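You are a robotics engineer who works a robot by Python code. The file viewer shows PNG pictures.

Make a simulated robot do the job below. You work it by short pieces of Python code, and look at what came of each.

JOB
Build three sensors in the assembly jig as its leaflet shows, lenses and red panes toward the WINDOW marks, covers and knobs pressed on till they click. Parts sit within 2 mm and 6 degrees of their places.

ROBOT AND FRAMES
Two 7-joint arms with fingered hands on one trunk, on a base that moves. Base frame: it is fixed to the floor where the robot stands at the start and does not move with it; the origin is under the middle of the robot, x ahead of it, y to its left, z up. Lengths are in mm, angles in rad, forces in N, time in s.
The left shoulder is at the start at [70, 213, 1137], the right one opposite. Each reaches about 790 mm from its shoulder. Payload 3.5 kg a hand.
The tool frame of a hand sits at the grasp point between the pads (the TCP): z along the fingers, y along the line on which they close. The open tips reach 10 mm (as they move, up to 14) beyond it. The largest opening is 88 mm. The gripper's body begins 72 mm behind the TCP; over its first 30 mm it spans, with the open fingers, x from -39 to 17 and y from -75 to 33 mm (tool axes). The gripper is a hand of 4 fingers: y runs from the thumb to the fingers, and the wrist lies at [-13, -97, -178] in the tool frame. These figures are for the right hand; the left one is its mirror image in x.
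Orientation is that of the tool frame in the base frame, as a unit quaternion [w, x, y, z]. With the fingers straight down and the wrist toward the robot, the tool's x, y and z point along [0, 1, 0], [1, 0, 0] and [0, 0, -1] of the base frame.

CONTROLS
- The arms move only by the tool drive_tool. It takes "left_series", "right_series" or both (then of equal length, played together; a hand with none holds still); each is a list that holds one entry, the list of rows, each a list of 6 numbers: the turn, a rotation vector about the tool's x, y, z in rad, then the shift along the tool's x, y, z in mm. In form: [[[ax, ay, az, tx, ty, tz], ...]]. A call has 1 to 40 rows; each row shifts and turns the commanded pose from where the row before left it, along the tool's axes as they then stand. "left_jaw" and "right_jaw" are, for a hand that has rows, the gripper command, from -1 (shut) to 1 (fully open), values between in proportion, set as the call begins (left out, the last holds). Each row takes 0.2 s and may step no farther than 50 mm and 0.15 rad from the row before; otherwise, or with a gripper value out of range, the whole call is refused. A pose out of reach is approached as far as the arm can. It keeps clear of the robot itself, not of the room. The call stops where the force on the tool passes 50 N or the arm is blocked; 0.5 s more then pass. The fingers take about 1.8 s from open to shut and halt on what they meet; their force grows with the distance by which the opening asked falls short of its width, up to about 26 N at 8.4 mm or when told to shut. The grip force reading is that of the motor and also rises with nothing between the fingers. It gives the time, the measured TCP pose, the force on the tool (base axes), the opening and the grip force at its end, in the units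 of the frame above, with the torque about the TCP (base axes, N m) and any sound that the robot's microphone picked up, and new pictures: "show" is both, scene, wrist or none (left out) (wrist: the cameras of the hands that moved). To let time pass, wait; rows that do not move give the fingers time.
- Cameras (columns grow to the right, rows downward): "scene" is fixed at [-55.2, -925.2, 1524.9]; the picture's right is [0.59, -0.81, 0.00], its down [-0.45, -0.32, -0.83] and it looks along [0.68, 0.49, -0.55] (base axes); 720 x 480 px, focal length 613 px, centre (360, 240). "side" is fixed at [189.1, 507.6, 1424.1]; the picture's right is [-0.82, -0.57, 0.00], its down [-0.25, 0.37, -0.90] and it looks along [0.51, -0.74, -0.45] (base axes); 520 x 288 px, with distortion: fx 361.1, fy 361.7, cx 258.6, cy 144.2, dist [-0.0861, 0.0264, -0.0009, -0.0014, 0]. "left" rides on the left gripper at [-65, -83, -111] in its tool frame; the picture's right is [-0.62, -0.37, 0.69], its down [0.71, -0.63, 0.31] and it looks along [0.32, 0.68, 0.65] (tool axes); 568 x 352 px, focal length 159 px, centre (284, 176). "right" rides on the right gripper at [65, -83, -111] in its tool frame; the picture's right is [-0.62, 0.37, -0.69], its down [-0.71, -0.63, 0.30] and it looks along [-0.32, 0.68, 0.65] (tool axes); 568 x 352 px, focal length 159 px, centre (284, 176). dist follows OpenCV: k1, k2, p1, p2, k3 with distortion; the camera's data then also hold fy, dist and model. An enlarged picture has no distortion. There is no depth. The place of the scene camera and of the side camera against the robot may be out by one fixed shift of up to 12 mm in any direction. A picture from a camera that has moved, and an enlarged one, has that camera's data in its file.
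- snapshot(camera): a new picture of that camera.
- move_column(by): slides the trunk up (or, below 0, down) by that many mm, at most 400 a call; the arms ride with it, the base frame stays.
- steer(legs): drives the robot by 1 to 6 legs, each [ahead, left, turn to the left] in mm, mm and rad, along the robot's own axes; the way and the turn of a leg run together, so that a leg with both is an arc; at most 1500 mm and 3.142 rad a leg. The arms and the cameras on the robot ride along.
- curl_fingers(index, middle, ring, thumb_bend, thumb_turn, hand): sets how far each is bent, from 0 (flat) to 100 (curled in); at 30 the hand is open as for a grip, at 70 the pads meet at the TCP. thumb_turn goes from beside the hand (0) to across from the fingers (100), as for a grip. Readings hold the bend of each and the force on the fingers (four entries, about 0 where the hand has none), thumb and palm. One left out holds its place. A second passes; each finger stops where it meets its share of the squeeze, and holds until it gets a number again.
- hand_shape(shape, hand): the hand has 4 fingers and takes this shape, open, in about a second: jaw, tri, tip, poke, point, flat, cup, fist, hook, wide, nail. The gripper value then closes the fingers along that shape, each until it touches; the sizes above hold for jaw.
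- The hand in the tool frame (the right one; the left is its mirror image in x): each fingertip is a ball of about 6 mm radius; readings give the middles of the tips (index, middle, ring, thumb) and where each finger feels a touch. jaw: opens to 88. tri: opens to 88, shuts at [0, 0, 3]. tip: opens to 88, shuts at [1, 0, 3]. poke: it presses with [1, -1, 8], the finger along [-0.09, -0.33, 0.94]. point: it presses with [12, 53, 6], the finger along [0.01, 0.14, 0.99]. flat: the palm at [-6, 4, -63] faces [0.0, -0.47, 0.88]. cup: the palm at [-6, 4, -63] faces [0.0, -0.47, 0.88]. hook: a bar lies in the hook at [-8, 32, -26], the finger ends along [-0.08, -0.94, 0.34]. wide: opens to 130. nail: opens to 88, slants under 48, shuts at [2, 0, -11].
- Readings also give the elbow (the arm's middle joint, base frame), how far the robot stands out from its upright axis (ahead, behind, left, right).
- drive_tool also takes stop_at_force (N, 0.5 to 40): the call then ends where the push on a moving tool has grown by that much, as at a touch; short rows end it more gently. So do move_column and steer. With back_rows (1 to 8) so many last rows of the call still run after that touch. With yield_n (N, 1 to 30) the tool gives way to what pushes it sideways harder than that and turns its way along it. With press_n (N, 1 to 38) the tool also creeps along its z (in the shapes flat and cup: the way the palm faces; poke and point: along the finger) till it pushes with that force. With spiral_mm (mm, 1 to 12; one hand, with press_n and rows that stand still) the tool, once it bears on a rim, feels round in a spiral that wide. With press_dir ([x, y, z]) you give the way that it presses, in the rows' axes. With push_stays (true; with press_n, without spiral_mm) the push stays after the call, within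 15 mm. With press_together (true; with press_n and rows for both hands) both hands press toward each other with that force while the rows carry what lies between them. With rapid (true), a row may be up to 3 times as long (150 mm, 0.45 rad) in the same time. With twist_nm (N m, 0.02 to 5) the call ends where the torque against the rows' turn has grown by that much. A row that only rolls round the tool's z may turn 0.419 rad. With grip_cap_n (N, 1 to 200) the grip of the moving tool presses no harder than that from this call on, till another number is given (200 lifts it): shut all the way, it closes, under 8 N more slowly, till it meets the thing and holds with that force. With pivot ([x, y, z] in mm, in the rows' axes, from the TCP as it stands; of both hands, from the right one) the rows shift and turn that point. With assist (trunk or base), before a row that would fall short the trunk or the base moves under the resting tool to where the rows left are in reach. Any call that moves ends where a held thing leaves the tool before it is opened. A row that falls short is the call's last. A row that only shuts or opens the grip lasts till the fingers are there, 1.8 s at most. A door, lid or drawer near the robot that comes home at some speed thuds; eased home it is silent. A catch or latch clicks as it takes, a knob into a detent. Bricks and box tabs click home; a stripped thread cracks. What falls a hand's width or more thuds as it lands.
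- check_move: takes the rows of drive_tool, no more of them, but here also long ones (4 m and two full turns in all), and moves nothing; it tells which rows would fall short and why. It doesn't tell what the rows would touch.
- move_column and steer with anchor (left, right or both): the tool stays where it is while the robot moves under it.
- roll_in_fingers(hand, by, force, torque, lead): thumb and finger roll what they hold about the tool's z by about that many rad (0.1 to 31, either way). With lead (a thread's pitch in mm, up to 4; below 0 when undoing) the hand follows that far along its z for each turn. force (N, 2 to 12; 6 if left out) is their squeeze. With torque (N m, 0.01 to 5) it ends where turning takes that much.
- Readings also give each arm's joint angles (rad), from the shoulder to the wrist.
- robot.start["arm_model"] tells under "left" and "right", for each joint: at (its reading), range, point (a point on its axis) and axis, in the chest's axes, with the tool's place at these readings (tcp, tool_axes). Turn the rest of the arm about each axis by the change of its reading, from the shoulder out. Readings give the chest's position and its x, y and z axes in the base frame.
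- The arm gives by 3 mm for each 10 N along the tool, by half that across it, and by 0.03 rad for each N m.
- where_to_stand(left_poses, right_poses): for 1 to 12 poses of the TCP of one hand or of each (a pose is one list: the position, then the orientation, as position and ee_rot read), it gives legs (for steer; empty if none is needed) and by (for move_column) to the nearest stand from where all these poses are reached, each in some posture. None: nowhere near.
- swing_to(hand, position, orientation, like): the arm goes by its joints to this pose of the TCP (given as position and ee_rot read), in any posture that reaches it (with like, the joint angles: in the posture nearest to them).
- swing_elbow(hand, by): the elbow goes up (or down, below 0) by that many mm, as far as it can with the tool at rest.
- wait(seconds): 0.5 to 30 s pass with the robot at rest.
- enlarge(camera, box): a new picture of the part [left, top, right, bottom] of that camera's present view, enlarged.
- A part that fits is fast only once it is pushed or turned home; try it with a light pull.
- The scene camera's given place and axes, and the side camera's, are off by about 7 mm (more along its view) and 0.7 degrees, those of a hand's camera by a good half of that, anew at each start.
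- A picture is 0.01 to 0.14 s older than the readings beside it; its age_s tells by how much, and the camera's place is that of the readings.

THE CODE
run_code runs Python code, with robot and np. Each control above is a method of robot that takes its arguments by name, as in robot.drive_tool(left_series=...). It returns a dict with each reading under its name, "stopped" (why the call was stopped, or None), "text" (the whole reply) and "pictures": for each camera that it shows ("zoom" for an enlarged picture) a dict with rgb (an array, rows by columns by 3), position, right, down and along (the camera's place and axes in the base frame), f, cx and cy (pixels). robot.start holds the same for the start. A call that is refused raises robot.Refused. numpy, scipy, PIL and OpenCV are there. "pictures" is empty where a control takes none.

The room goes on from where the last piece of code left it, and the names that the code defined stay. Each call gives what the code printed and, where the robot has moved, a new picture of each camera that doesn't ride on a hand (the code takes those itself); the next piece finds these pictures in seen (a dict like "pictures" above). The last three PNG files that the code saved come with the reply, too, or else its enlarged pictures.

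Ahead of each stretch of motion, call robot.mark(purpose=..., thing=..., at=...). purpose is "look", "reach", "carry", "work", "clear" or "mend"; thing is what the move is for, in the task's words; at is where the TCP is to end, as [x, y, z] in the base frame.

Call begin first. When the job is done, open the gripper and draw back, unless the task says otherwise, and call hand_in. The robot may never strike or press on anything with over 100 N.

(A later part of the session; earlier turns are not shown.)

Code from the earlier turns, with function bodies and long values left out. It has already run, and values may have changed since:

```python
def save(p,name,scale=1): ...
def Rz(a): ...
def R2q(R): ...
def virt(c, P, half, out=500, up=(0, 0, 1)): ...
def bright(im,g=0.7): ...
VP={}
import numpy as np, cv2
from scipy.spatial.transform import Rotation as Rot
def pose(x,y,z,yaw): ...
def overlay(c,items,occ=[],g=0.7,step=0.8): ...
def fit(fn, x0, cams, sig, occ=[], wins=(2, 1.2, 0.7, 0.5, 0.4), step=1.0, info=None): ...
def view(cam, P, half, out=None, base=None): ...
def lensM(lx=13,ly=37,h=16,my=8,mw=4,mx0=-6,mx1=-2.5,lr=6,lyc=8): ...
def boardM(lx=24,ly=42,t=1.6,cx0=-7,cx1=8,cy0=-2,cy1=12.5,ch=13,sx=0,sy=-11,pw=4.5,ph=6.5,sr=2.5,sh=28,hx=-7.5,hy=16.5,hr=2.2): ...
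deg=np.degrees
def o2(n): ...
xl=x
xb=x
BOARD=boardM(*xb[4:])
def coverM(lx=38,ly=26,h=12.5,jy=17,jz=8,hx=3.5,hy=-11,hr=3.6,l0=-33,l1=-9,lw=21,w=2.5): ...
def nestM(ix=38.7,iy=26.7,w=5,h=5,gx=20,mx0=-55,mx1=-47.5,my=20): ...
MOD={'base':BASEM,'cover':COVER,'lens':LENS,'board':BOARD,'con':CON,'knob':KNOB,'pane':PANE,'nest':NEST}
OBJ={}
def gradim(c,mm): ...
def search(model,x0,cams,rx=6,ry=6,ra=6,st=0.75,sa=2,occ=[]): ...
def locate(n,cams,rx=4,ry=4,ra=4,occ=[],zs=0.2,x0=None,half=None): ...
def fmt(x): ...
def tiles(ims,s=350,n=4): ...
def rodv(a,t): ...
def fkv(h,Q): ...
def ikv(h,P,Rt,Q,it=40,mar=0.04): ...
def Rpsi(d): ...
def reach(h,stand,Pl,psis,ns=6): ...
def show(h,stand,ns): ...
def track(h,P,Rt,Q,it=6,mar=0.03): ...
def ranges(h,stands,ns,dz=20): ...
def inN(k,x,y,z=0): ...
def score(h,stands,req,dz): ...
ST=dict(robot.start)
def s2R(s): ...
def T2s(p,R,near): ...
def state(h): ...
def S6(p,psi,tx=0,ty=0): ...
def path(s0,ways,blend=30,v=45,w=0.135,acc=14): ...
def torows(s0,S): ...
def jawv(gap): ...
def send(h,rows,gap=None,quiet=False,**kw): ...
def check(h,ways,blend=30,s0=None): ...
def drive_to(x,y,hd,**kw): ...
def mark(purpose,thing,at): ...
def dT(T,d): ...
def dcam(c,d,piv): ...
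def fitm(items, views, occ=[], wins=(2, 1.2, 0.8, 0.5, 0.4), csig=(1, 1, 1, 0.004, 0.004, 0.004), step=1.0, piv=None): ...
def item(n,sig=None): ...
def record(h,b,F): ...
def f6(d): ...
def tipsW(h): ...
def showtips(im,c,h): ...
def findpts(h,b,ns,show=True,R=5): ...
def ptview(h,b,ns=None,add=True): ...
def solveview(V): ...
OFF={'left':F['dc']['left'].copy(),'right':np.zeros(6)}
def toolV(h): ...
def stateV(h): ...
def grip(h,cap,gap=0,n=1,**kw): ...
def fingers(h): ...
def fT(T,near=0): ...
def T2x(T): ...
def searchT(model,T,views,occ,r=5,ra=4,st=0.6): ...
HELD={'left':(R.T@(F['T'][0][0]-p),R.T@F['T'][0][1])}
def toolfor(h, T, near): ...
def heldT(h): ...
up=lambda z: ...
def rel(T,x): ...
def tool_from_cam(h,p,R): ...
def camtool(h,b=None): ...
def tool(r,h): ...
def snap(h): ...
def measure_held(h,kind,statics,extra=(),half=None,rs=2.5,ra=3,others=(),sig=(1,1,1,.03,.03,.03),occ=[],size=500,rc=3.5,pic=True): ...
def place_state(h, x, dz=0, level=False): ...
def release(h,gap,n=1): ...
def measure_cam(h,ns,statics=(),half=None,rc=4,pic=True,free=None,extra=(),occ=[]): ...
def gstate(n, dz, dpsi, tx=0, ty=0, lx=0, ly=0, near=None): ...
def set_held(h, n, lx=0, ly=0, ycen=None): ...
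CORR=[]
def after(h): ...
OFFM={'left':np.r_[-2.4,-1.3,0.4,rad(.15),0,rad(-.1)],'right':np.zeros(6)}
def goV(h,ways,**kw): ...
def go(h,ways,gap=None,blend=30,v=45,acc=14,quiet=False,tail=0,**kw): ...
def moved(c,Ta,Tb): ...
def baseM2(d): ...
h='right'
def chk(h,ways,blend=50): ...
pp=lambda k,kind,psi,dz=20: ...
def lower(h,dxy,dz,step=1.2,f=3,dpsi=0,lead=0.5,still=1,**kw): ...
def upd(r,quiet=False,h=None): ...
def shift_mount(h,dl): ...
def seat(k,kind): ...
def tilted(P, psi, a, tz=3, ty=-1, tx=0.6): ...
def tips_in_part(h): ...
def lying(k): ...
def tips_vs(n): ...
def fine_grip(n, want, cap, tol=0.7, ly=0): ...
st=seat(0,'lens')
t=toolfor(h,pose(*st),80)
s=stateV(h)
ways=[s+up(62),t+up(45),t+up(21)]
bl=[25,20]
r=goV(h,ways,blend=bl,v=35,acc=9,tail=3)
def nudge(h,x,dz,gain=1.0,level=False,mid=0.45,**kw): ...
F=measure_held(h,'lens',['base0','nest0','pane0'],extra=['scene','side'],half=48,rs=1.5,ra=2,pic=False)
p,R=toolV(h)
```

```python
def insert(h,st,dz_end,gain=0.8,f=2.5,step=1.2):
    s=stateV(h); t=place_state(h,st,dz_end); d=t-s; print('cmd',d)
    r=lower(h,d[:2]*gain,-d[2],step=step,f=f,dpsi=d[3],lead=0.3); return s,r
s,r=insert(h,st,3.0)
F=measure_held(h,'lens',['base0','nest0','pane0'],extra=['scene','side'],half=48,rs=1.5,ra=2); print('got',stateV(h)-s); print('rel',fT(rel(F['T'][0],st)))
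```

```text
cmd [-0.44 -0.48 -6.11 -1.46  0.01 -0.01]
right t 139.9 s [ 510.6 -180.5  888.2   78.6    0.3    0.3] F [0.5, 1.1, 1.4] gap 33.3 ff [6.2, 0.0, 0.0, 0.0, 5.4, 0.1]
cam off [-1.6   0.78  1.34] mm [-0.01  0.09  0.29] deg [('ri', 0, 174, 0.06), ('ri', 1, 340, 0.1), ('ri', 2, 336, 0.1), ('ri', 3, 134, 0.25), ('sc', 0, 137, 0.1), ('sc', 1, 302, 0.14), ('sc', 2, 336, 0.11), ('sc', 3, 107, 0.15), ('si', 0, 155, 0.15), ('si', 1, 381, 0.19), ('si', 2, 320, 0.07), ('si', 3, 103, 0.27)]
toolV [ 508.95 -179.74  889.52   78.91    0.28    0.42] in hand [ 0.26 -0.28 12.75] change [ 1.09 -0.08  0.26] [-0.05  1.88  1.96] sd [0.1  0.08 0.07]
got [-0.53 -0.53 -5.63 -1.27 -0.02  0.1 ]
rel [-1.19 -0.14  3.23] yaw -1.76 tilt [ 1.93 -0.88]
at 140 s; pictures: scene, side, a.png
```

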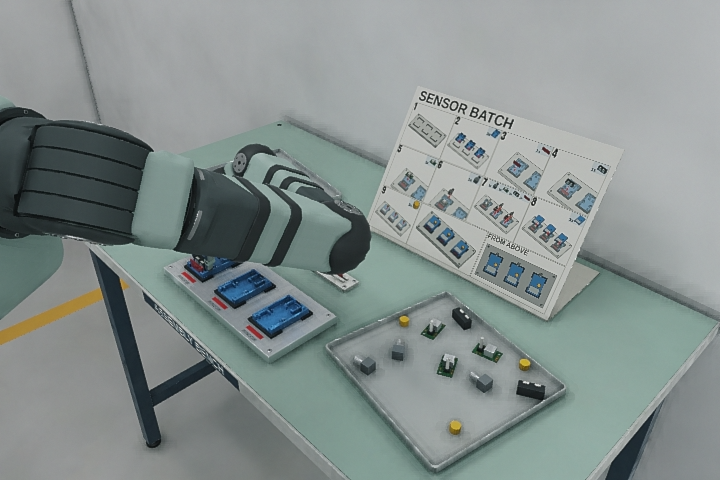

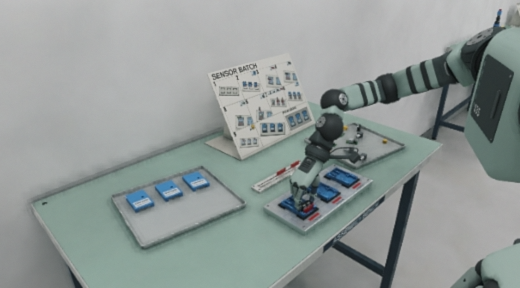

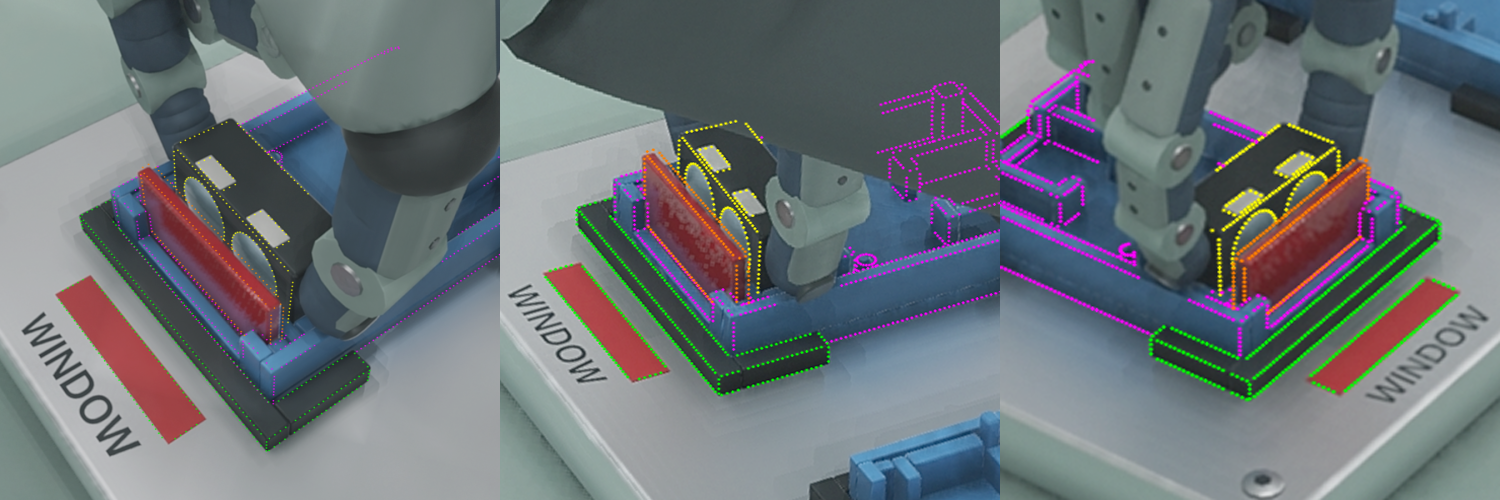

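```python
def pitched(P,psi,b,t=(0,-1,3)):
    # pinch point at P; thumb side raised by b degrees
    R=Rpsi(psi)@Rot.from_euler('x',b,degrees=True).as_matrix(); return T2s(np.array(P)-R@np.array(t,float),R,psi)
print('thumb z minus index z',(s2R(pitched([0,0,0],0,6))@[0,-36,0])[2])
def board_grasp(n,near=0):
    o=OBJ[n]; psi=deg(o[3])+90; psi+=360*round((near-psi)/360); return pitched(o[:3]+Rz(o[3])@[1.4,-0.8,10.0],psi,6.5)
g=board_grasp('board1'); s=stateV(h); ways=[s+up(60),g+up(75),g+up(28)]; bl=[35,40]
n,txt,_=chk(h,ways,bl); print(n,txt)
if txt=='every row is in reach':
    mark('clear','lens block',s+up(40)); release(h,41)
    mark('reach','circuit board',g)
    r=goV(h,ways,gap=36,blend=bl,tail=3); print(r['right_joint angles'],r['right_elbow'])
    OBJ['lens0']=seat(0,'lens')
    def check_unit(k,names,cams=('scene','side'),pic='b.png'):
        nb='base%d'%k; vs=[view(c,OBJ[nb][:3]+[0,0,10],52) for c in cams]; al=[nb]+list(names)
        F=fitm([item(nb,(1,1,.1,.001,.001,.02))]+[item(n,(1.5,1.5,2,.06,.06,.06)) for n in names]+[item('nest%d'%k)],vs,wins=(2,1.5,1,.6,.4),csig=None)
        for n,T in zip(al,F['T']): OBJ[n]=T2x(T)
        print(nb,fT(rel(F['T'][0],OBJ['nest%d'%k])))
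        for n,T in zip(al[1:],F['T'][1:]): print(n,fT(rel(T,seat(k,n[:-1]))))
        save(tiles([overlay(v,[(MOD[n[:-1]],T) for n,T in zip(al,F['T'])][1:],[item(nb)[:2]],step=1.3) for v in vs],520),pic); return F
    check_unit(0,['pane0','lens0'])
    F=measure_cam(h,['board1','board0','knob0','lens1','con0'],extra=['scene','side'],half=45); print(stateV(h)-g)
```

```text
thumb z minus index z 3.763024677599657
15 every row is in reach
right t 141.1 s [ 510.9 -180.5  887.9   78.7    0.3    0.5] F [0.02, 0.02, 1.15] gap 40.8 ff [0.1, 0.0, 0.0, 0.0, 0.1, 0.0]
right t 145.4 s [ 628.1 -592.9  897.     1.    -0.1    6.1] F [0.1, 0.6, -0.1] gap 36.9 ff [0.0, 0.0, 0.0, 0.0, 0.0, 0.0]
[0.843, 1.52, 1.887, 1.717, 0.672, 0.33, -1.175] [335.3, -710.6, 1239.4]
base0 [-0.01  0.21  0.31] yaw -0.31 tilt [ 0.01 -0.01]
pane0 [0.04 0.05 0.62] yaw 0.12 tilt [-0.28 -0.24]
lens0 [-0.41 -0.35  0.18] yaw -0.43 tilt [ 1.77 -0.14]
cam off [-3.48  0.09  0.36] mm [-0.06  0.17  0.01] deg [('ri', 0, 351, 0.12), ('ri', 2, 53, 0.08), ('ri', 3, 59, 0.03), ('ri', 1, 401, 0.1), ('ri', 2, 77, 0.11), ('ri', 3, 94, 0.04), ('ri', 4, 170, 0.13), ('sc', 0, 339, 0.09), ('sc', 3, 100, 0.08), ('si', 0, 349, 0.11), ('si', 2, 63, 0.12), ('si', 3, 131, 0.11)]
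toolV [ 624.64 -592.8   897.38    1.02   -0.15    6.24]
[-0.08  1.01 26.86  0.14 -0.05 -0.26]
at 145 s; pictures: scene, side, b.png, a.png
```

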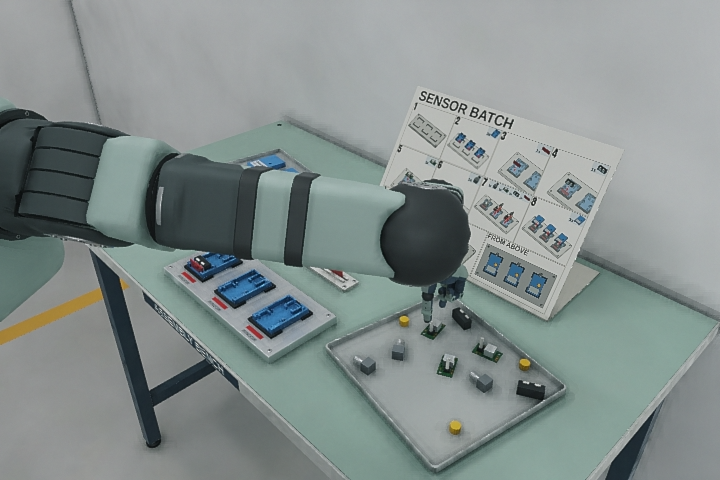

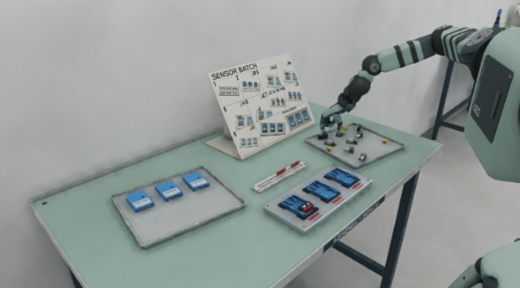

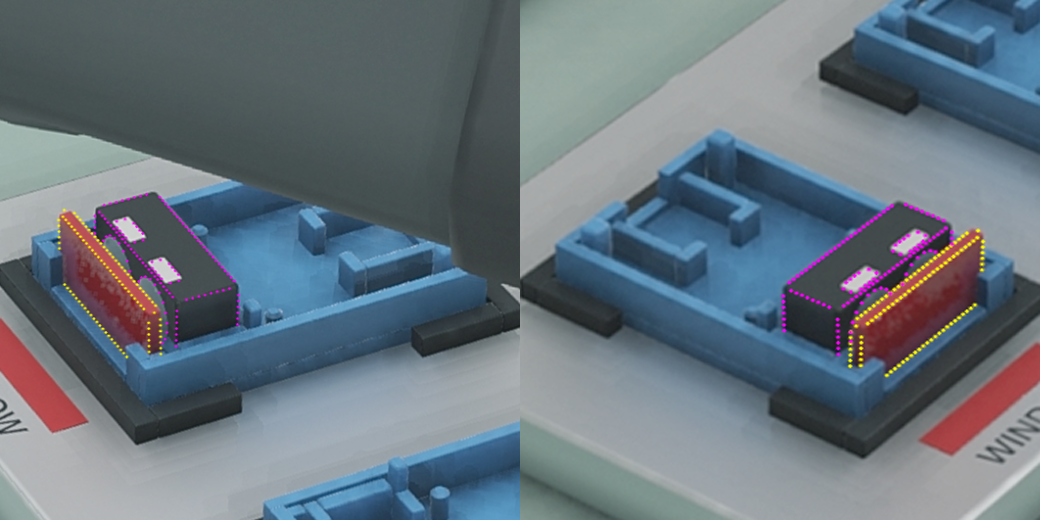

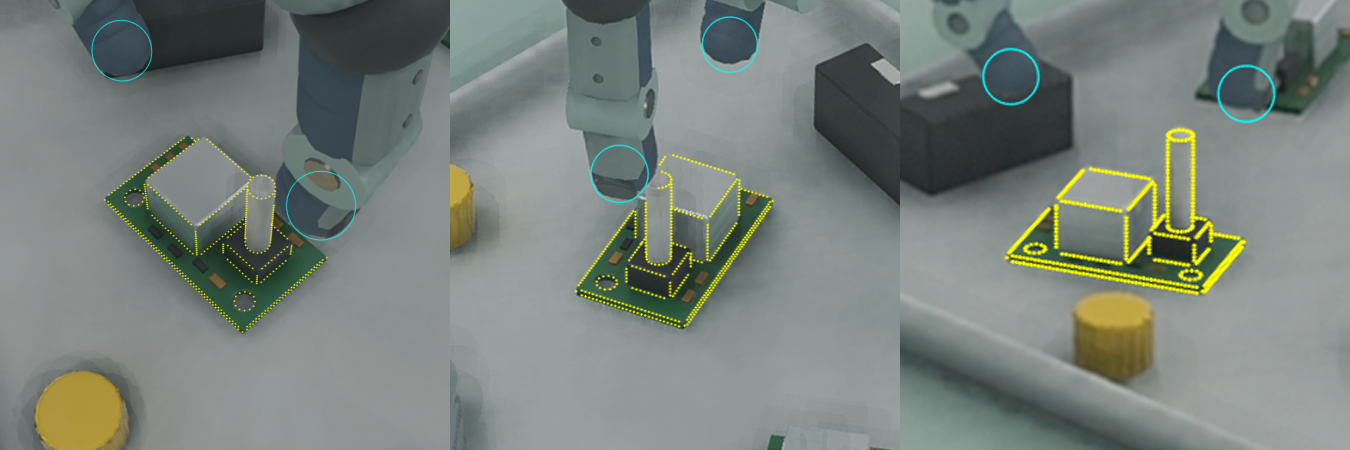

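```python
FLOOR=3.9; OFFM[h]=np.r_[-2.6,0.6,0.6,0,0,0]
r=goV(h,[g+up(14),g],acc=5,v=8,blend=5,tail=2)
F=measure_cam(h,['board1','board0','knob0'],extra=['scene','side'],half=35); tips_vs('board1'); print(r['right_fingertips'])
```

```text
right t 147.0 s [ 626.2 -595.   870.3    0.7   -0.1    6.3] F [0.2, 0.9, -0.2] gap 36.9 ff [0.0, 0.0, 0.1, 0.0, 0.0, 0.1]
cam off [-2.88  0.47  0.87] mm [-0.14  0.1  -0.03] deg [('ri', 0, 329, 0.11), ('ri', 1, 400, 0.1), ('ri', 2, 77, 0.07), ('sc', 0, 199, 0.1), ('si', 0, 317, 0.08), ('si', 2, 66, 0.11)]
toolV [ 623.37 -594.54  871.18    0.66   -0.2     6.42]
tips in part frame [[2.2, 23.3, 8.3], [1.7, -26.6, 13.0]]
[[0.0, 24.6, 2.5], [-6.7, -2.6, -40.1], [-20.7, -5.6, -47.8], [0.3, -25.6, 3.4]]
at 147 s; pictures: scene, side, a.png
```

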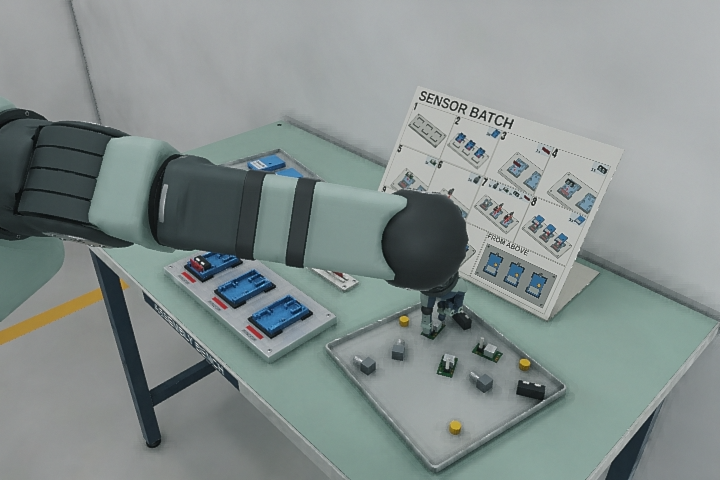

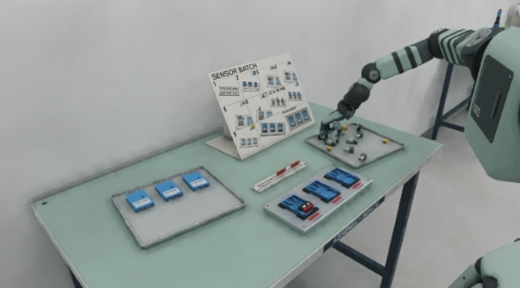

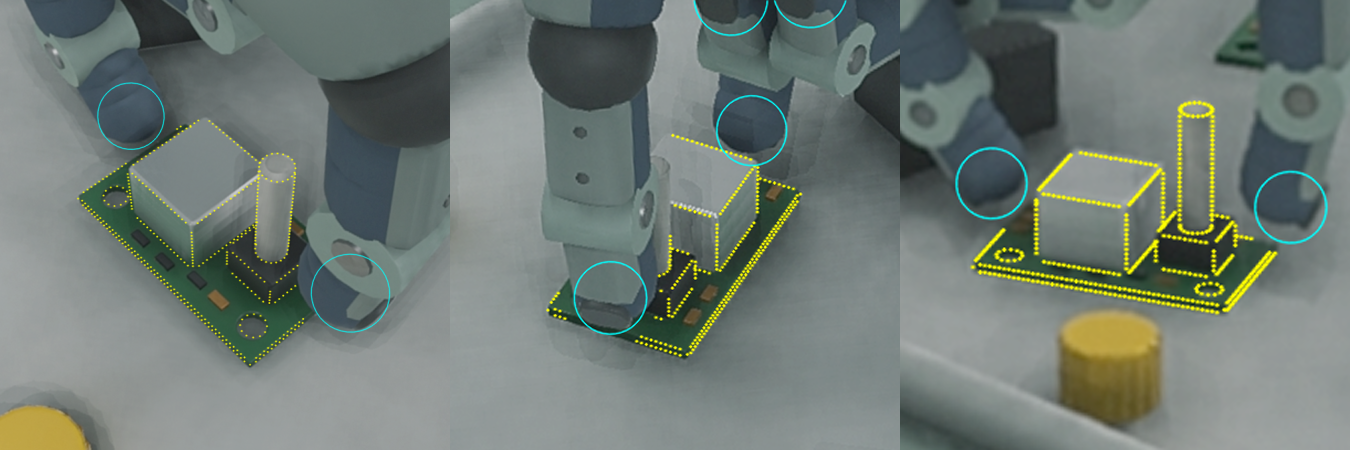

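```python
def fine_grip(n,want,cap,tol=0.7,n_still=4):
    p,R=toolV(h); T=pose(*OBJ[n]); tp=((np.array(ST[h+'_fingertips'])@R.T+p-T[0])@T[1])[[0,3]].mean(0)
    d=T[1]@(np.array(want,float)-tp); Tv=p.copy(); print('pinch error',-d@T[1])
    if np.abs(d).max()>tol: goV(h,[stateV(h)+np.r_[d,0,0,0]],acc=3,quiet=True); Tv=p+d
    r=grip(h,cap,n=n_still); OFF[h][:3]=Tv-tool(ST,h)[0]; set_held(h,n,want[0],want[1]); return r
r=fine_grip('board1',[1.5,-0.8,9.7],5,n_still=10); print(r['right_touch'])
mark('carry','circuit board',seat(0,'board'))
r=goV(h,[stateV(h)+up(8)],acc=4,tail=2); print(r['right_fingertips'])
F=measure_held(h,'board',['board0','knob0'],others=['board0','knob0'],extra=['scene','side'],half=40,ra=6,sig=(1.5,1.5,1.5,.08,.08,.08),rc=1.5); print(fT(F['T'][0])); tips_in_part(h)
```

```text
pinch error [ 0.46 -0.85  0.95]
right t 150.5 s [ 627.2 -594.1  870.7    0.6   -0.1    6.3] F [0.04, -0.28, 0.1] gap 22.2 ff [4.6, 0.0, 0.0, 0.0, 4.5, 0.0]
tips [[0.0, 16.4, 3.1], [-7.2, -2.1, -48.0], [-21.7, -5.3, -52.8], [-0.9, -18.9, 2.6]]
predicted in hand [ 1.65 -0.46 12.5 ]
[[0.3, 12.0, 4.1], None, None, [-1.5, -13.1, 2.2]]
right t 151.9 s [ 628.4 -593.8  877.7    0.6   -0.1    6.3] F [-0.2, 0.0, 0.6] gap 22.2 ff [4.5, 0.0, 0.0, 0.0, 4.4, 0.0]
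[[0.0, 16.4, 3.1], [-7.2, -2.1, -48.0], [-21.7, -5.3, -52.8], [-0.9, -18.9, 2.6]]
cam off [-2.9   1.15  0.97] mm [-0.04 -0.06  0.09] deg [('ri', 0, 253, 0.14), ('ri', 1, 400, 0.11), ('ri', 2, 77, 0.1), ('sc', 0, 212, 0.1), ('si', 0, 234, 0.15), ('si', 2, 67, 0.12)]
toolV [ 625.47 -592.61  878.66    0.67   -0.11    6.28] in hand [ 1.17  1.91 12.32] change [-0.48  2.37 -0.19] [ 2.7   0.41 -2.69] sd [0.06 0.05 0.06]
[ 626.   -591.45  866.21] yaw -86.48 tilt [ 2.67 -0.58]
tips in part: index [ 1.83 14.97  8.3 ] thumb [  0.93 -20.22  11.03] bend [60.0, 100.0, 100.0, 59.0, 100.0]
at 152 s; pictures: scene, side, a.png
```

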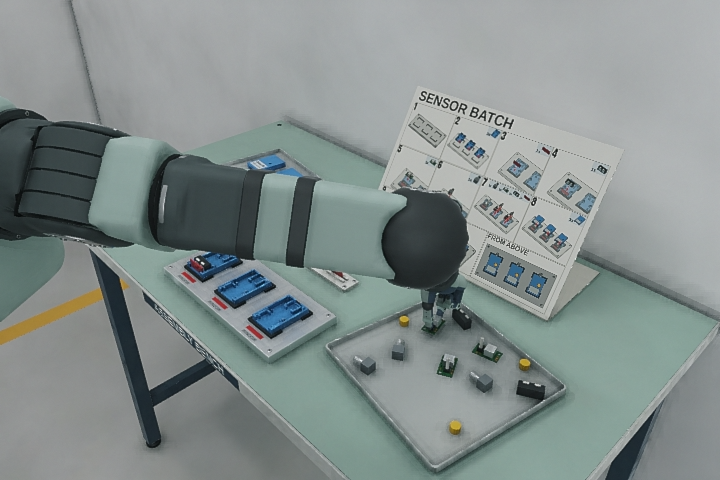

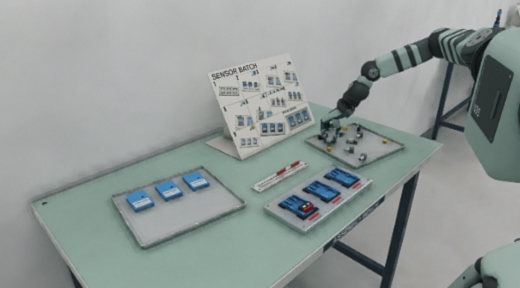

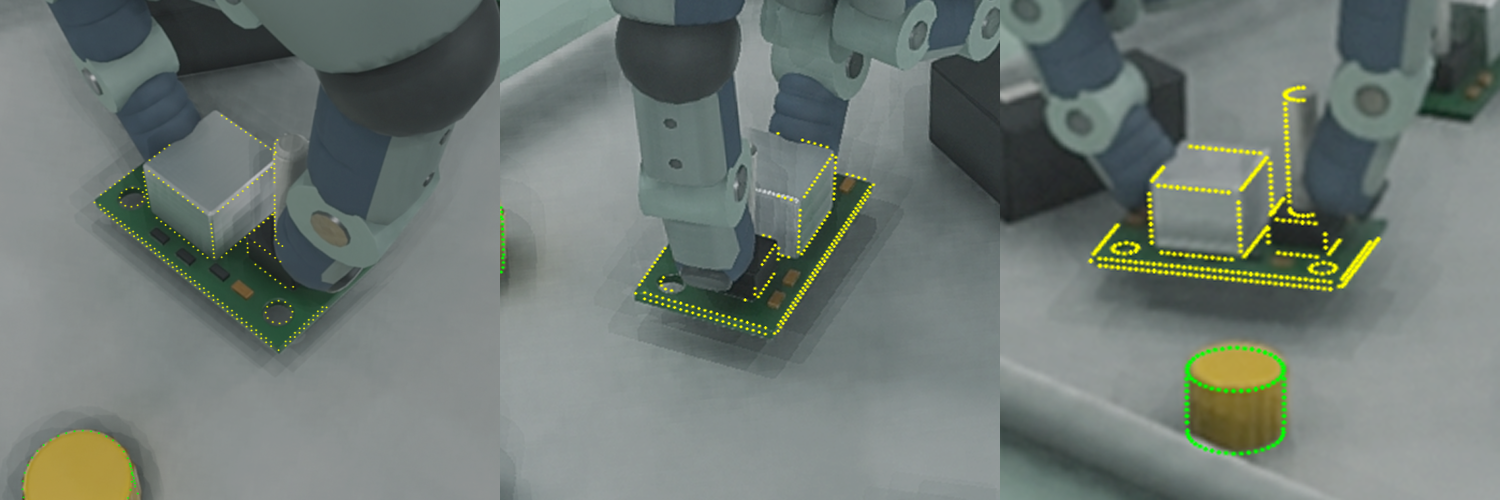

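```python
st=seat(0,'board'); t=toolfor(h,pose(*st),80); s=stateV(h); print(t)
ways=[s+up(60),t+up(50),t+up(19)]; bl=[35,25]
n,txt,_=chk(h,ways,bl); print(n,txt)
if txt=='every row is in reach':
    r=goV(h,ways,blend=bl,v=38,acc=9,tail=3); print(r['right_fingertips'],r['right_elbow'])
    if not r['stopped']:
        F=measure_held(h,'board',['base0','nest0','pane0','lens0'],extra=['scene','side'],half=50,ra=4,sig=(1.5,1.5,1.5,.05,.05,.05)); print('rel',fT(rel(F['T'][0],st))); tips_in_part(h)
```

```text
[ 532.43 -185.72  886.25   76.1    -3.66    0.24]
15 every row is in reach
right t 156.8 s [ 534.1 -187.9  905.3   76.3   -3.5    0.5] F [0.4, -0.3, 0.6] gap 22.0 ff [4.8, 0.0, 0.0, 0.0, 4.9, 0.0]
[[0.0, 16.4, 3.1], [-7.2, -2.1, -48.0], [-20.7, -4.4, -54.0], [-0.9, -18.9, 2.6]] [464.0, -531.0, 1153.6]
cam off [-1.85  0.97 -0.12] mm [ 0.09 -0.28  0.04] deg [('ri', 0, 254, 0.2), ('ri', 1, 649, 0.07), ('ri', 2, 335, 0.08), ('ri', 3, 146, 0.12), ('ri', 4, 229, 0.26), ('sc', 0, 235, 0.1), ('sc', 1, 615, 0.07), ('sc', 2, 356, 0.1), ('sc', 3, 135, 0.09), ('sc', 4, 174, 0.19), ('si', 0, 294, 0.12), ('si', 1, 545, 0.11), ('si', 2, 326, 0.09), ('si', 3, 134, 0.16), ('si', 4, 153, 0.14)]
toolV [ 532.23 -186.95  905.18   76.29   -3.37    0.17] in hand [ 1.33  1.65 11.8 ] change [ 0.16 -0.26 -0.52] [-0.88 -0.51 -0.38] sd [0.05 0.05 0.04]
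rel [-0.15 -1.41 19.47] yaw 0.60 tilt [-0.53 -1.14]
tips in part: index [ 2.19 15.29  7.52] thumb [  1.06 -19.86  10.78] bend [60.0, 100.0, 100.0, 60.0, 100.0]
at 157 s; pictures: scene, side, a.png
```

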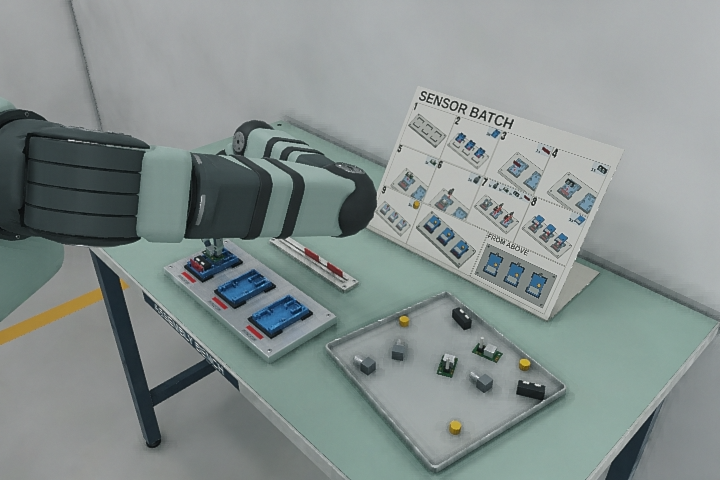

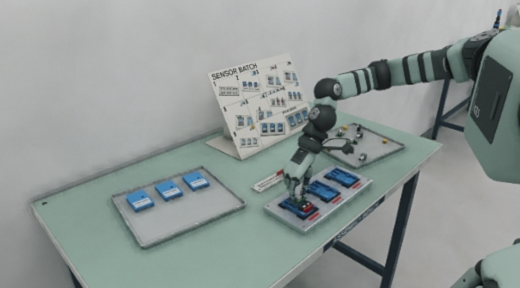

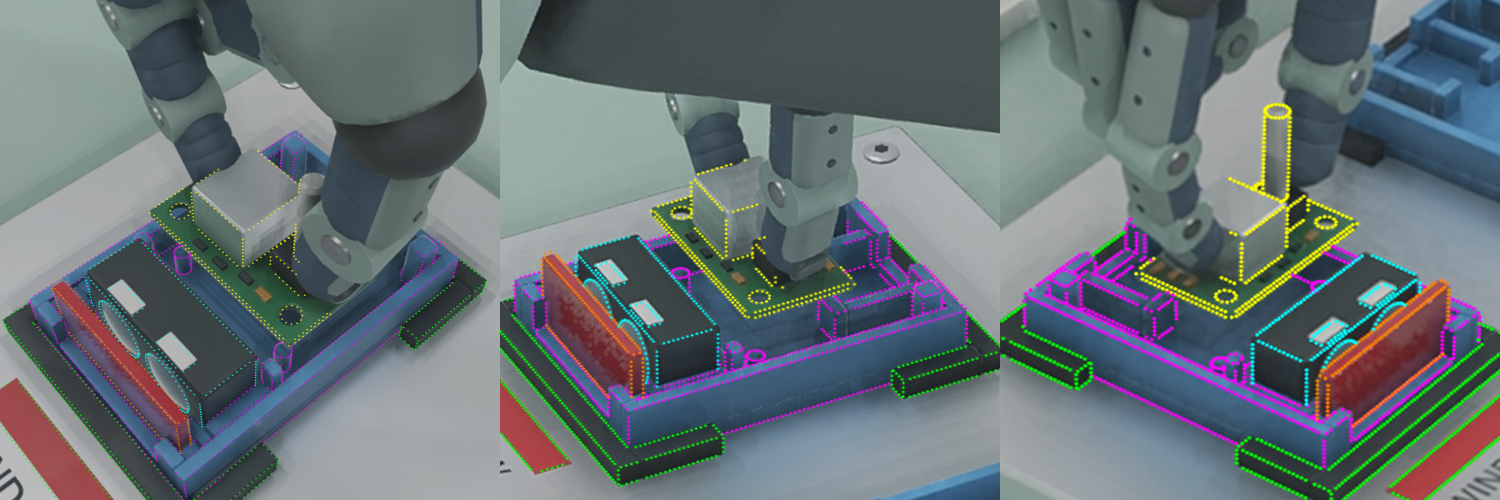

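```python
Fh=F; Tb=F['T'][0]; fg=[fingers(h)]; occ=fg+[item(n)[:2] for n in ['base0','pane0']]
# lens: pose (upright) and sizes
o=OBJ['lens0']; x,i=fit(lambda x:(lensM(*x[4:]),pose(*x[:4])),list(o)+list(xl[4:]),F['views'],[1,1,.3,.03]+[.3]*9,occ=occ+[(BOARD,Tb)],wins=(1,.7,.5,.4)); print('lens',fT(rel(pose(*x[:4]),seat(0,'lens'))),x[4:],i)
OBJ['lens0']=x[:4]
vb=[view(c,OBJ[n][:3]+[0,0,10],32) for n in ['board0','board2'] for c in ['side']]+o2('board') if 0 else []
vb=[moved(VP['board',c],pose(*xb[:4]),Tb) for c in('scene','side')]
x,i=fit(lambda x:(boardM(*x[6:]),dT(Tb,x[:6])),[0]*6+list(xb[4:]),F['views'],[1,1,1,.03,.03,.03]+[.4]*17,occ=occ+[item('lens0')[:2]],wins=(.8,.6,.4,.4)); print('board',x[:6],x[6:],'\nold',xb[4:],i)
save(overlay(virt(F['views'][0],Tb[0]+[0,0,5],30,800),[(boardM(*x[6:]),dT(Tb,x[:6]))],fg),'a.png'); xb2=x
```

```text
lens [-0.06 -0.37  0.01] yaw -0.57 tilt [0. 0.] [13.33 36.73 16.77  8.02  4.09 -5.85 -2.13  6.85  8.01] [('right', 267, 0.07), ('scene', 186, 0.07), ('side', 177, 0.13)]
board [-0.23 -0.07  0.06  0.   -0.01  0.  ] [ 24.09  41.98   1.31  -6.94   8.88  -2.82  12.02  12.91   1.93 -10.78   4.75   7.17   2.46  27.1   -7.24  16.44   2.32] 
old [ 23.83  41.69   1.25  -7.43   8.49  -2.98  12.01  12.94   1.58 -11.05   4.8    7.07   2.52  27.11  -7.23  16.62   2.11] [('right', 262, 0.06), ('scene', 239, 0.11), ('side', 304, 0.1)]
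at 157 s; pictures: a.png
```

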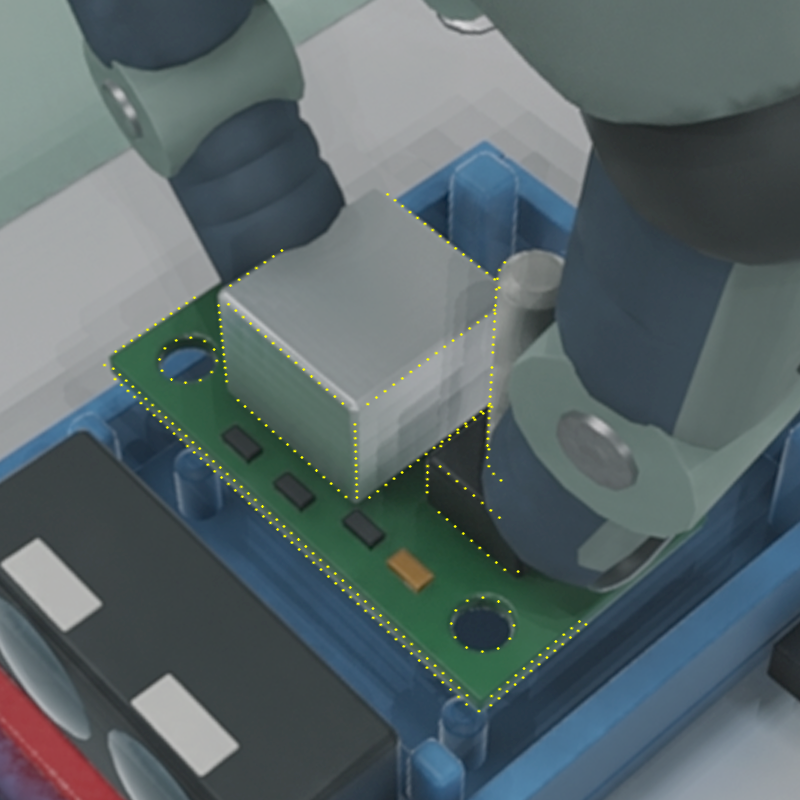

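```python
LENS=MOD['lens']=lensM(13.35,36.9,16.7,8.02,4.09,-5.9,-2.2,6.87,8.02)
BOARD=MOD['board']=boardM(24,42,1.45,-7,8.9,-2.9,12,12.92,1.9,-10.95,4.77,7.12,2.5,27.1,-7.15,16.5,2.3)
def seat(k,kind):
    o=OBJ['base%d'%k]; lx={'pane':-33.1,'lens':-20.8,'board':2.15,'con':26.55,'cover':0}[kind]; z=FLOOR if kind!='cover' else 12.3
    return np.r_[o[:3]+Rz(o[3])@[lx,0,z],o[3]]
st=seat(0,'board'); SS=['base0','nest0','pane0','lens0']
F=measure_held(h,'board',SS,extra=['scene','side'],half=50,rs=1,ra=0,pic=False); print('rel',fT(rel(F['T'][0],st)))
nudge(h,st,7.8,0.9,level=True,tail=2)
F=measure_held(h,'board',SS,extra=['scene','side'],half=50,rs=1.5,ra=2); after(h); print('rel',fT(rel(F['T'][0],st)))
```

```text
cam off [-1.82  0.93 -0.02] mm [ 0.09 -0.21  0.08] deg [('ri', 0, 258, 0.08), ('ri', 1, 634, 0.06), ('ri', 2, 326, 0.07), ('ri', 3, 146, 0.11), ('ri', 4, 267, 0.09), ('sc', 0, 241, 0.1), ('sc', 1, 606, 0.08), ('sc', 2, 355, 0.1), ('sc', 3, 134, 0.09), ('sc', 4, 187, 0.09), ('si', 0, 305, 0.09), ('si', 1, 553, 0.11), ('si', 2, 316, 0.09), ('si', 3, 134, 0.17), ('si', 4, 177, 0.19)]
toolV [ 532.25 -186.99  905.29   76.33   -3.37    0.24] in hand [ 1.49  1.61 11.93] change [ 0.16 -0.04  0.13] [ 0.05 -0.5   0.06] sd [0.04 0.05 0.04]
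rel [-0.25 -1.48 19.44] yaw 0.61 tilt [-0.96 -1.05]
cmd [  0.68   1.41 -11.65  -0.59  -0.84   1.19]
cam off [-1.45  0.4  -0.1 ] mm [ 0.02 -0.14  0.09] deg [('ri', 0, 259, 0.06), ('ri', 1, 625, 0.05), ('ri', 2, 339, 0.07), ('ri', 3, 146, 0.09), ('ri', 4, 269, 0.09), ('sc', 0, 167, 0.08), ('sc', 1, 537, 0.07), ('sc', 2, 358, 0.1), ('sc', 3, 134, 0.1), ('sc', 4, 189, 0.13), ('si', 0, 219, 0.11), ('si', 1, 500, 0.11), ('si', 2, 340, 0.08), ('si', 3, 136, 0.17), ('si', 4, 174, 0.17)]
toolV [ 533.25 -185.71  893.46   75.54   -4.17    1.49] in hand [ 1.55  1.61 11.84] change [ 0.06 -0.01 -0.09] [-0.13  0.19 -0.06] sd [0.04 0.04 0.04]
got [  1.     1.28 -11.83  -0.79  -0.8    1.25] excess [ 0.32 -0.14 -0.18 -0.2   0.04  0.06]
rel [ 0.23 -0.23  7.72] yaw -0.16 tilt [ 0.23 -0.17]
at 158 s; pictures: scene, side, a.png
```

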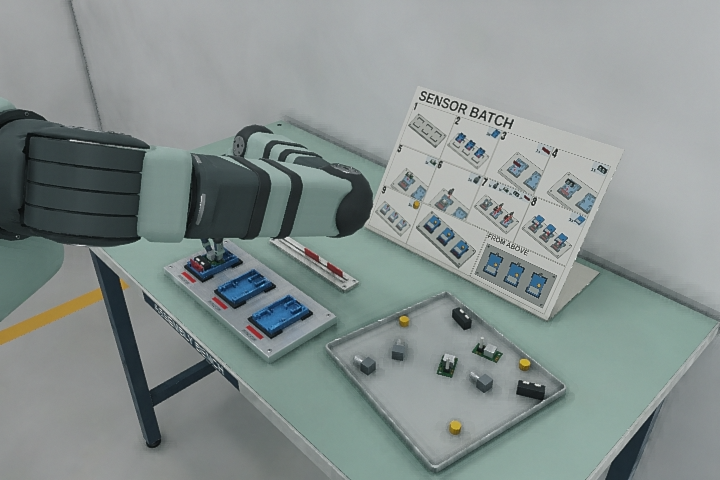

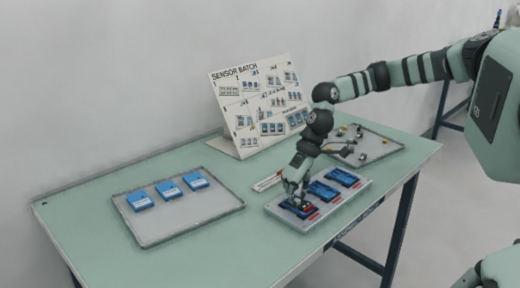

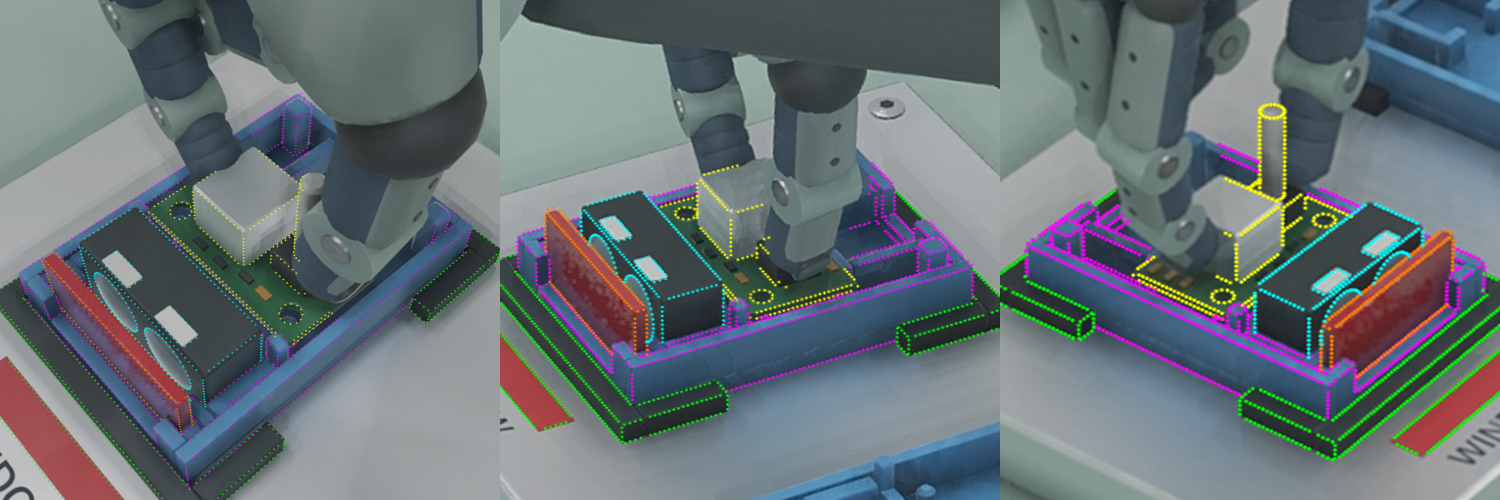

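```python
s,r=insert(h,st,2.8,gain=0.7,step=1.0)
F=measure_held(h,'board',SS,extra=['scene','side'],half=50,rs=1.5,ra=2); print('got',stateV(h)-s); print('rel',fT(rel(F['T'][0],st)))
```

```text
cmd [-0.18  0.27 -4.92  0.16 -0.   -0.01]
right t 159.8 s [ 536.1 -186.1  889.7   75.5   -4.3    1.7] F [0.2, -0.2, 0.4] gap 21.4 ff [4.5, 0.0, 0.1, 0.0, 4.4, 0.0]
cam off [-2.44  0.88 -0.98] mm [ 0.05 -0.13 -0.17] deg [('ri', 0, 150, 0.11), ('ri', 1, 626, 0.06), ('ri', 2, 334, 0.11), ('ri', 3, 146, 0.09), ('ri', 4, 255, 0.1), ('sc', 0, 94, 0.17), ('sc', 1, 572, 0.1), ('sc', 2, 349, 0.1), ('sc', 3, 134, 0.1), ('sc', 4, 182, 0.1), ('si', 0, 151, 0.11), ('si', 1, 497, 0.11), ('si', 2, 337, 0.09), ('si', 3, 135, 0.13), ('si', 4, 174, 0.16)]
toolV [ 533.63 -185.22  888.74   75.36   -4.27    1.59] in hand [ 2.12  1.3  11.66] change [ 0.57 -0.3  -0.18] [-0.15  2.49  0.51] sd [0.07 0.06 0.06]
got [ 0.39  0.49 -4.71 -0.19 -0.1   0.1 ]
rel [-0.08  0.06  3.21] yaw -1.05 tilt [ 2.72 -0.37]
at 160 s; pictures: scene, side, a.png
```

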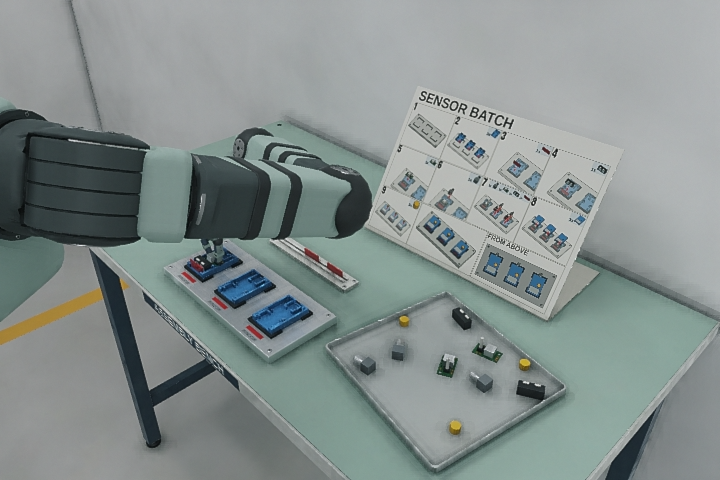

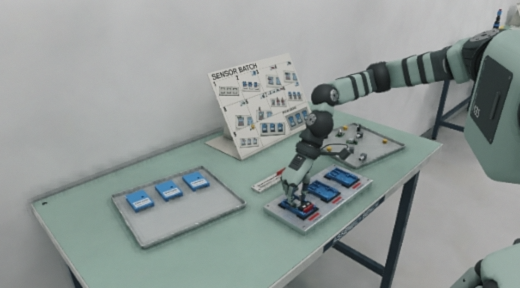

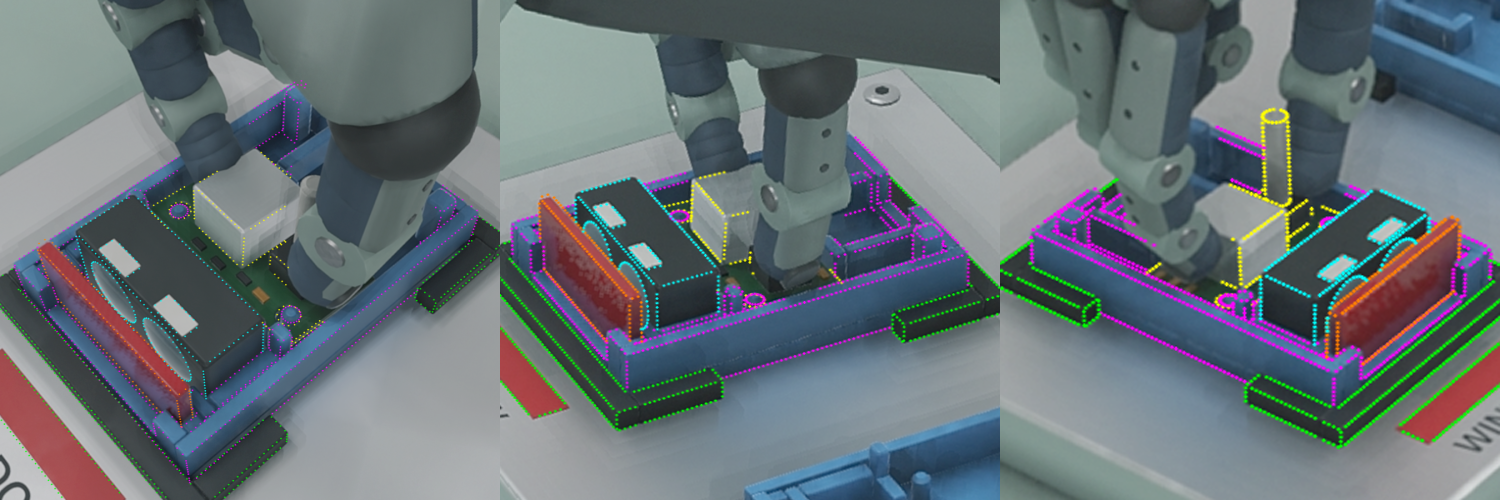

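```python
mark('clear','circuit board',stateV(h)+up(40))
Tb=F['T'][0]; off=OFF[h].copy(); r=release(h,29.5); OFF[h]=off
p,R=toolV(h); HELD[h]=(R.T@(st[:3]+[0,0,.5]-p),R.T@Rz(st[3]))
F=measure_held(h,'board',SS,extra=['scene','side'],half=50,rs=1.5,ra=2,sig=(1.5,1.5,2,.1,.1,.05)); print('rel',fT(rel(F['T'][0],st)))
```

```text
right t 161.1 s [ 536.3 -186.3  890.    75.5   -4.3    1.7] F [-0.01, -0.28, 0.26] gap 28.2 ff [0.0, 0.1, 0.1, 0.1, 0.1, 0.1]
cam off [-2.52  0.93 -0.98] mm [-0.03 -0.17 -0.21] deg [('ri', 0, 174, 0.08), ('ri', 1, 648, 0.08), ('ri', 2, 337, 0.12), ('ri', 3, 144, 0.09), ('ri', 4, 254, 0.12), ('sc', 0, 80, 0.14), ('sc', 1, 533, 0.11), ('sc', 2, 351, 0.11), ('sc', 3, 136, 0.09), ('sc', 4, 184, 0.12), ('si', 0, 144, 0.1), ('si', 1, 494, 0.11), ('si', 2, 320, 0.11), ('si', 3, 135, 0.19), ('si', 4, 170, 0.15)]
toolV [ 533.73 -185.37  889.     75.28   -4.32    1.54] in hand [ 2.01  1.56 14.79] change [-0.24 -0.06  0.18] [ 0.25 -0.2  -0.38] sd [0.07 0.05 0.06]
rel [ 0.15 -0.07  0.32] yaw 0.36 tilt [-0.2   0.33]
at 161 s; pictures: scene, side, a.png
```

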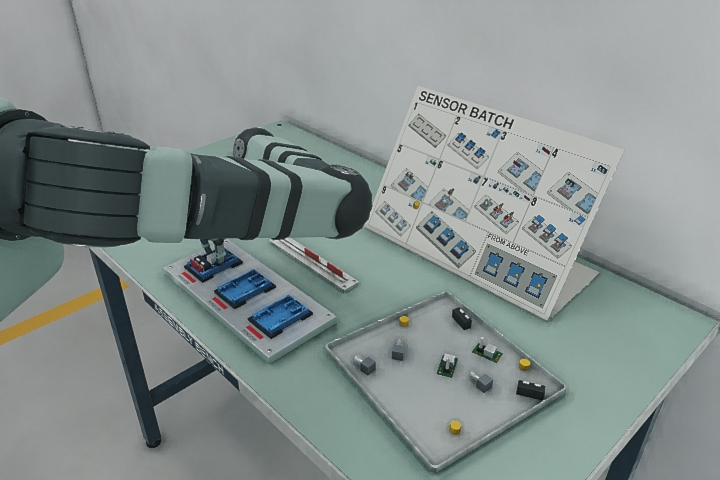

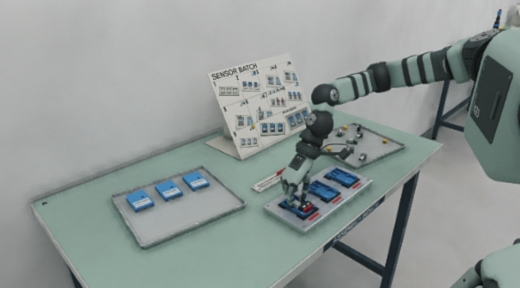

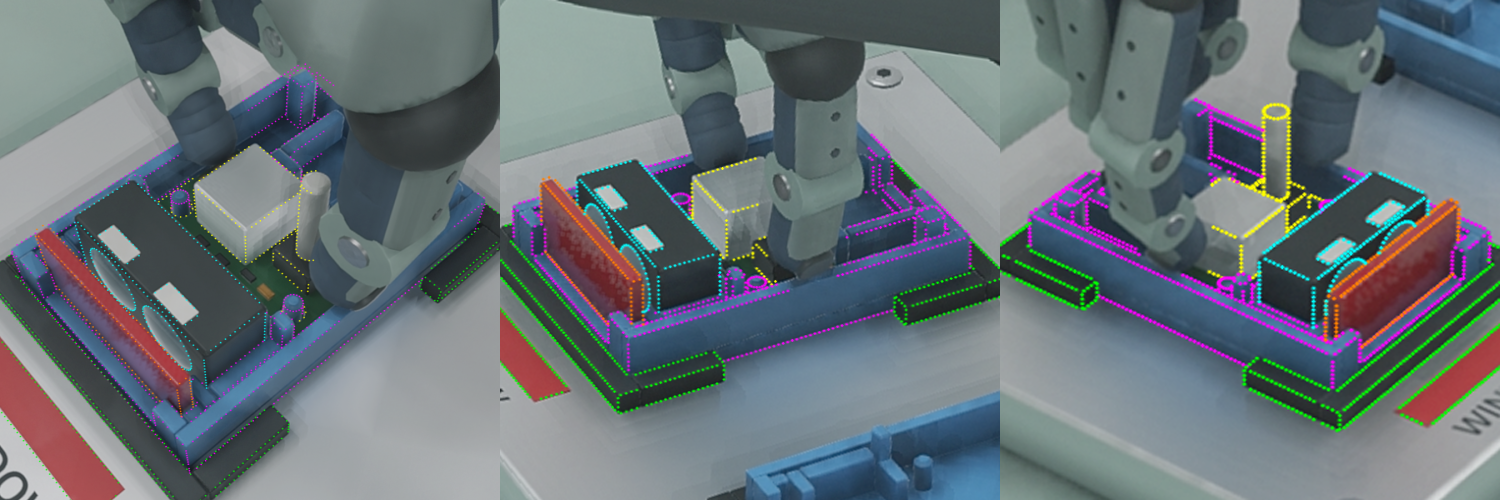

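```python
FLOOR=4.05
OBJ['board3']=T2x(F['T'][0]); OBJ['pane3']=OBJ['pane0'].copy(); OBJ['lens3']=OBJ['lens0'].copy()
def con_grasp(n,near):
    o=OBJ[n]; psi=deg(o[3])+90; psi+=360*round((near-psi)/360); return pitched(o[:3]+Rz(o[3])@[-3.2,0,10.6],psi,0,(0,-0.3,3))
g=con_grasp('con0',110); s=stateV(h); ways=[s+up(65),g+up(75),g+up(22)]; bl=[35,40]
n,txt,_=chk(h,ways,bl); print(n,txt)
if txt=='every row is in reach':
    mark('reach','connector',g)
    r=goV(h,ways,blend=bl,acc=11,tail=3); print(r['right_joint angles'],r['right_elbow'])
    F=measure_cam(h,['con0','con1','board0','knob0'],extra=['scene','side'],half=40); print(stateV(h)-g)
```

```text
14 every row is in reach
right t 167.4 s [ 539.3 -579.2  893.   112.3   -0.     0.3] F [-0.8, -0.2, -0.1] gap 25.8 ff [0.0, 0.0, 0.1, 0.0, 0.0, 0.0]
[2.072, 0.935, -0.305, 1.421, -0.417, -0.951, -2.271] [434.2, -622.7, 1318.3]
cam off [-2.09 -0.31  0.39] mm [0.16 0.01 0.19] deg [('ri', 0, 90, 0.06), ('ri', 1, 151, 0.11), ('ri', 2, 416, 0.11), ('ri', 3, 57, 0.08), ('sc', 0, 145, 0.09), ('si', 0, 140, 0.11), ('si', 1, 59, 0.18), ('si', 2, 158, 0.11)]
toolV [ 537.18 -579.47  893.41  112.45    0.13    0.26]
[ 0.98  0.48 22.12  0.33  0.13  0.26]
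at 167 s; pictures: scene, side, a.png
```

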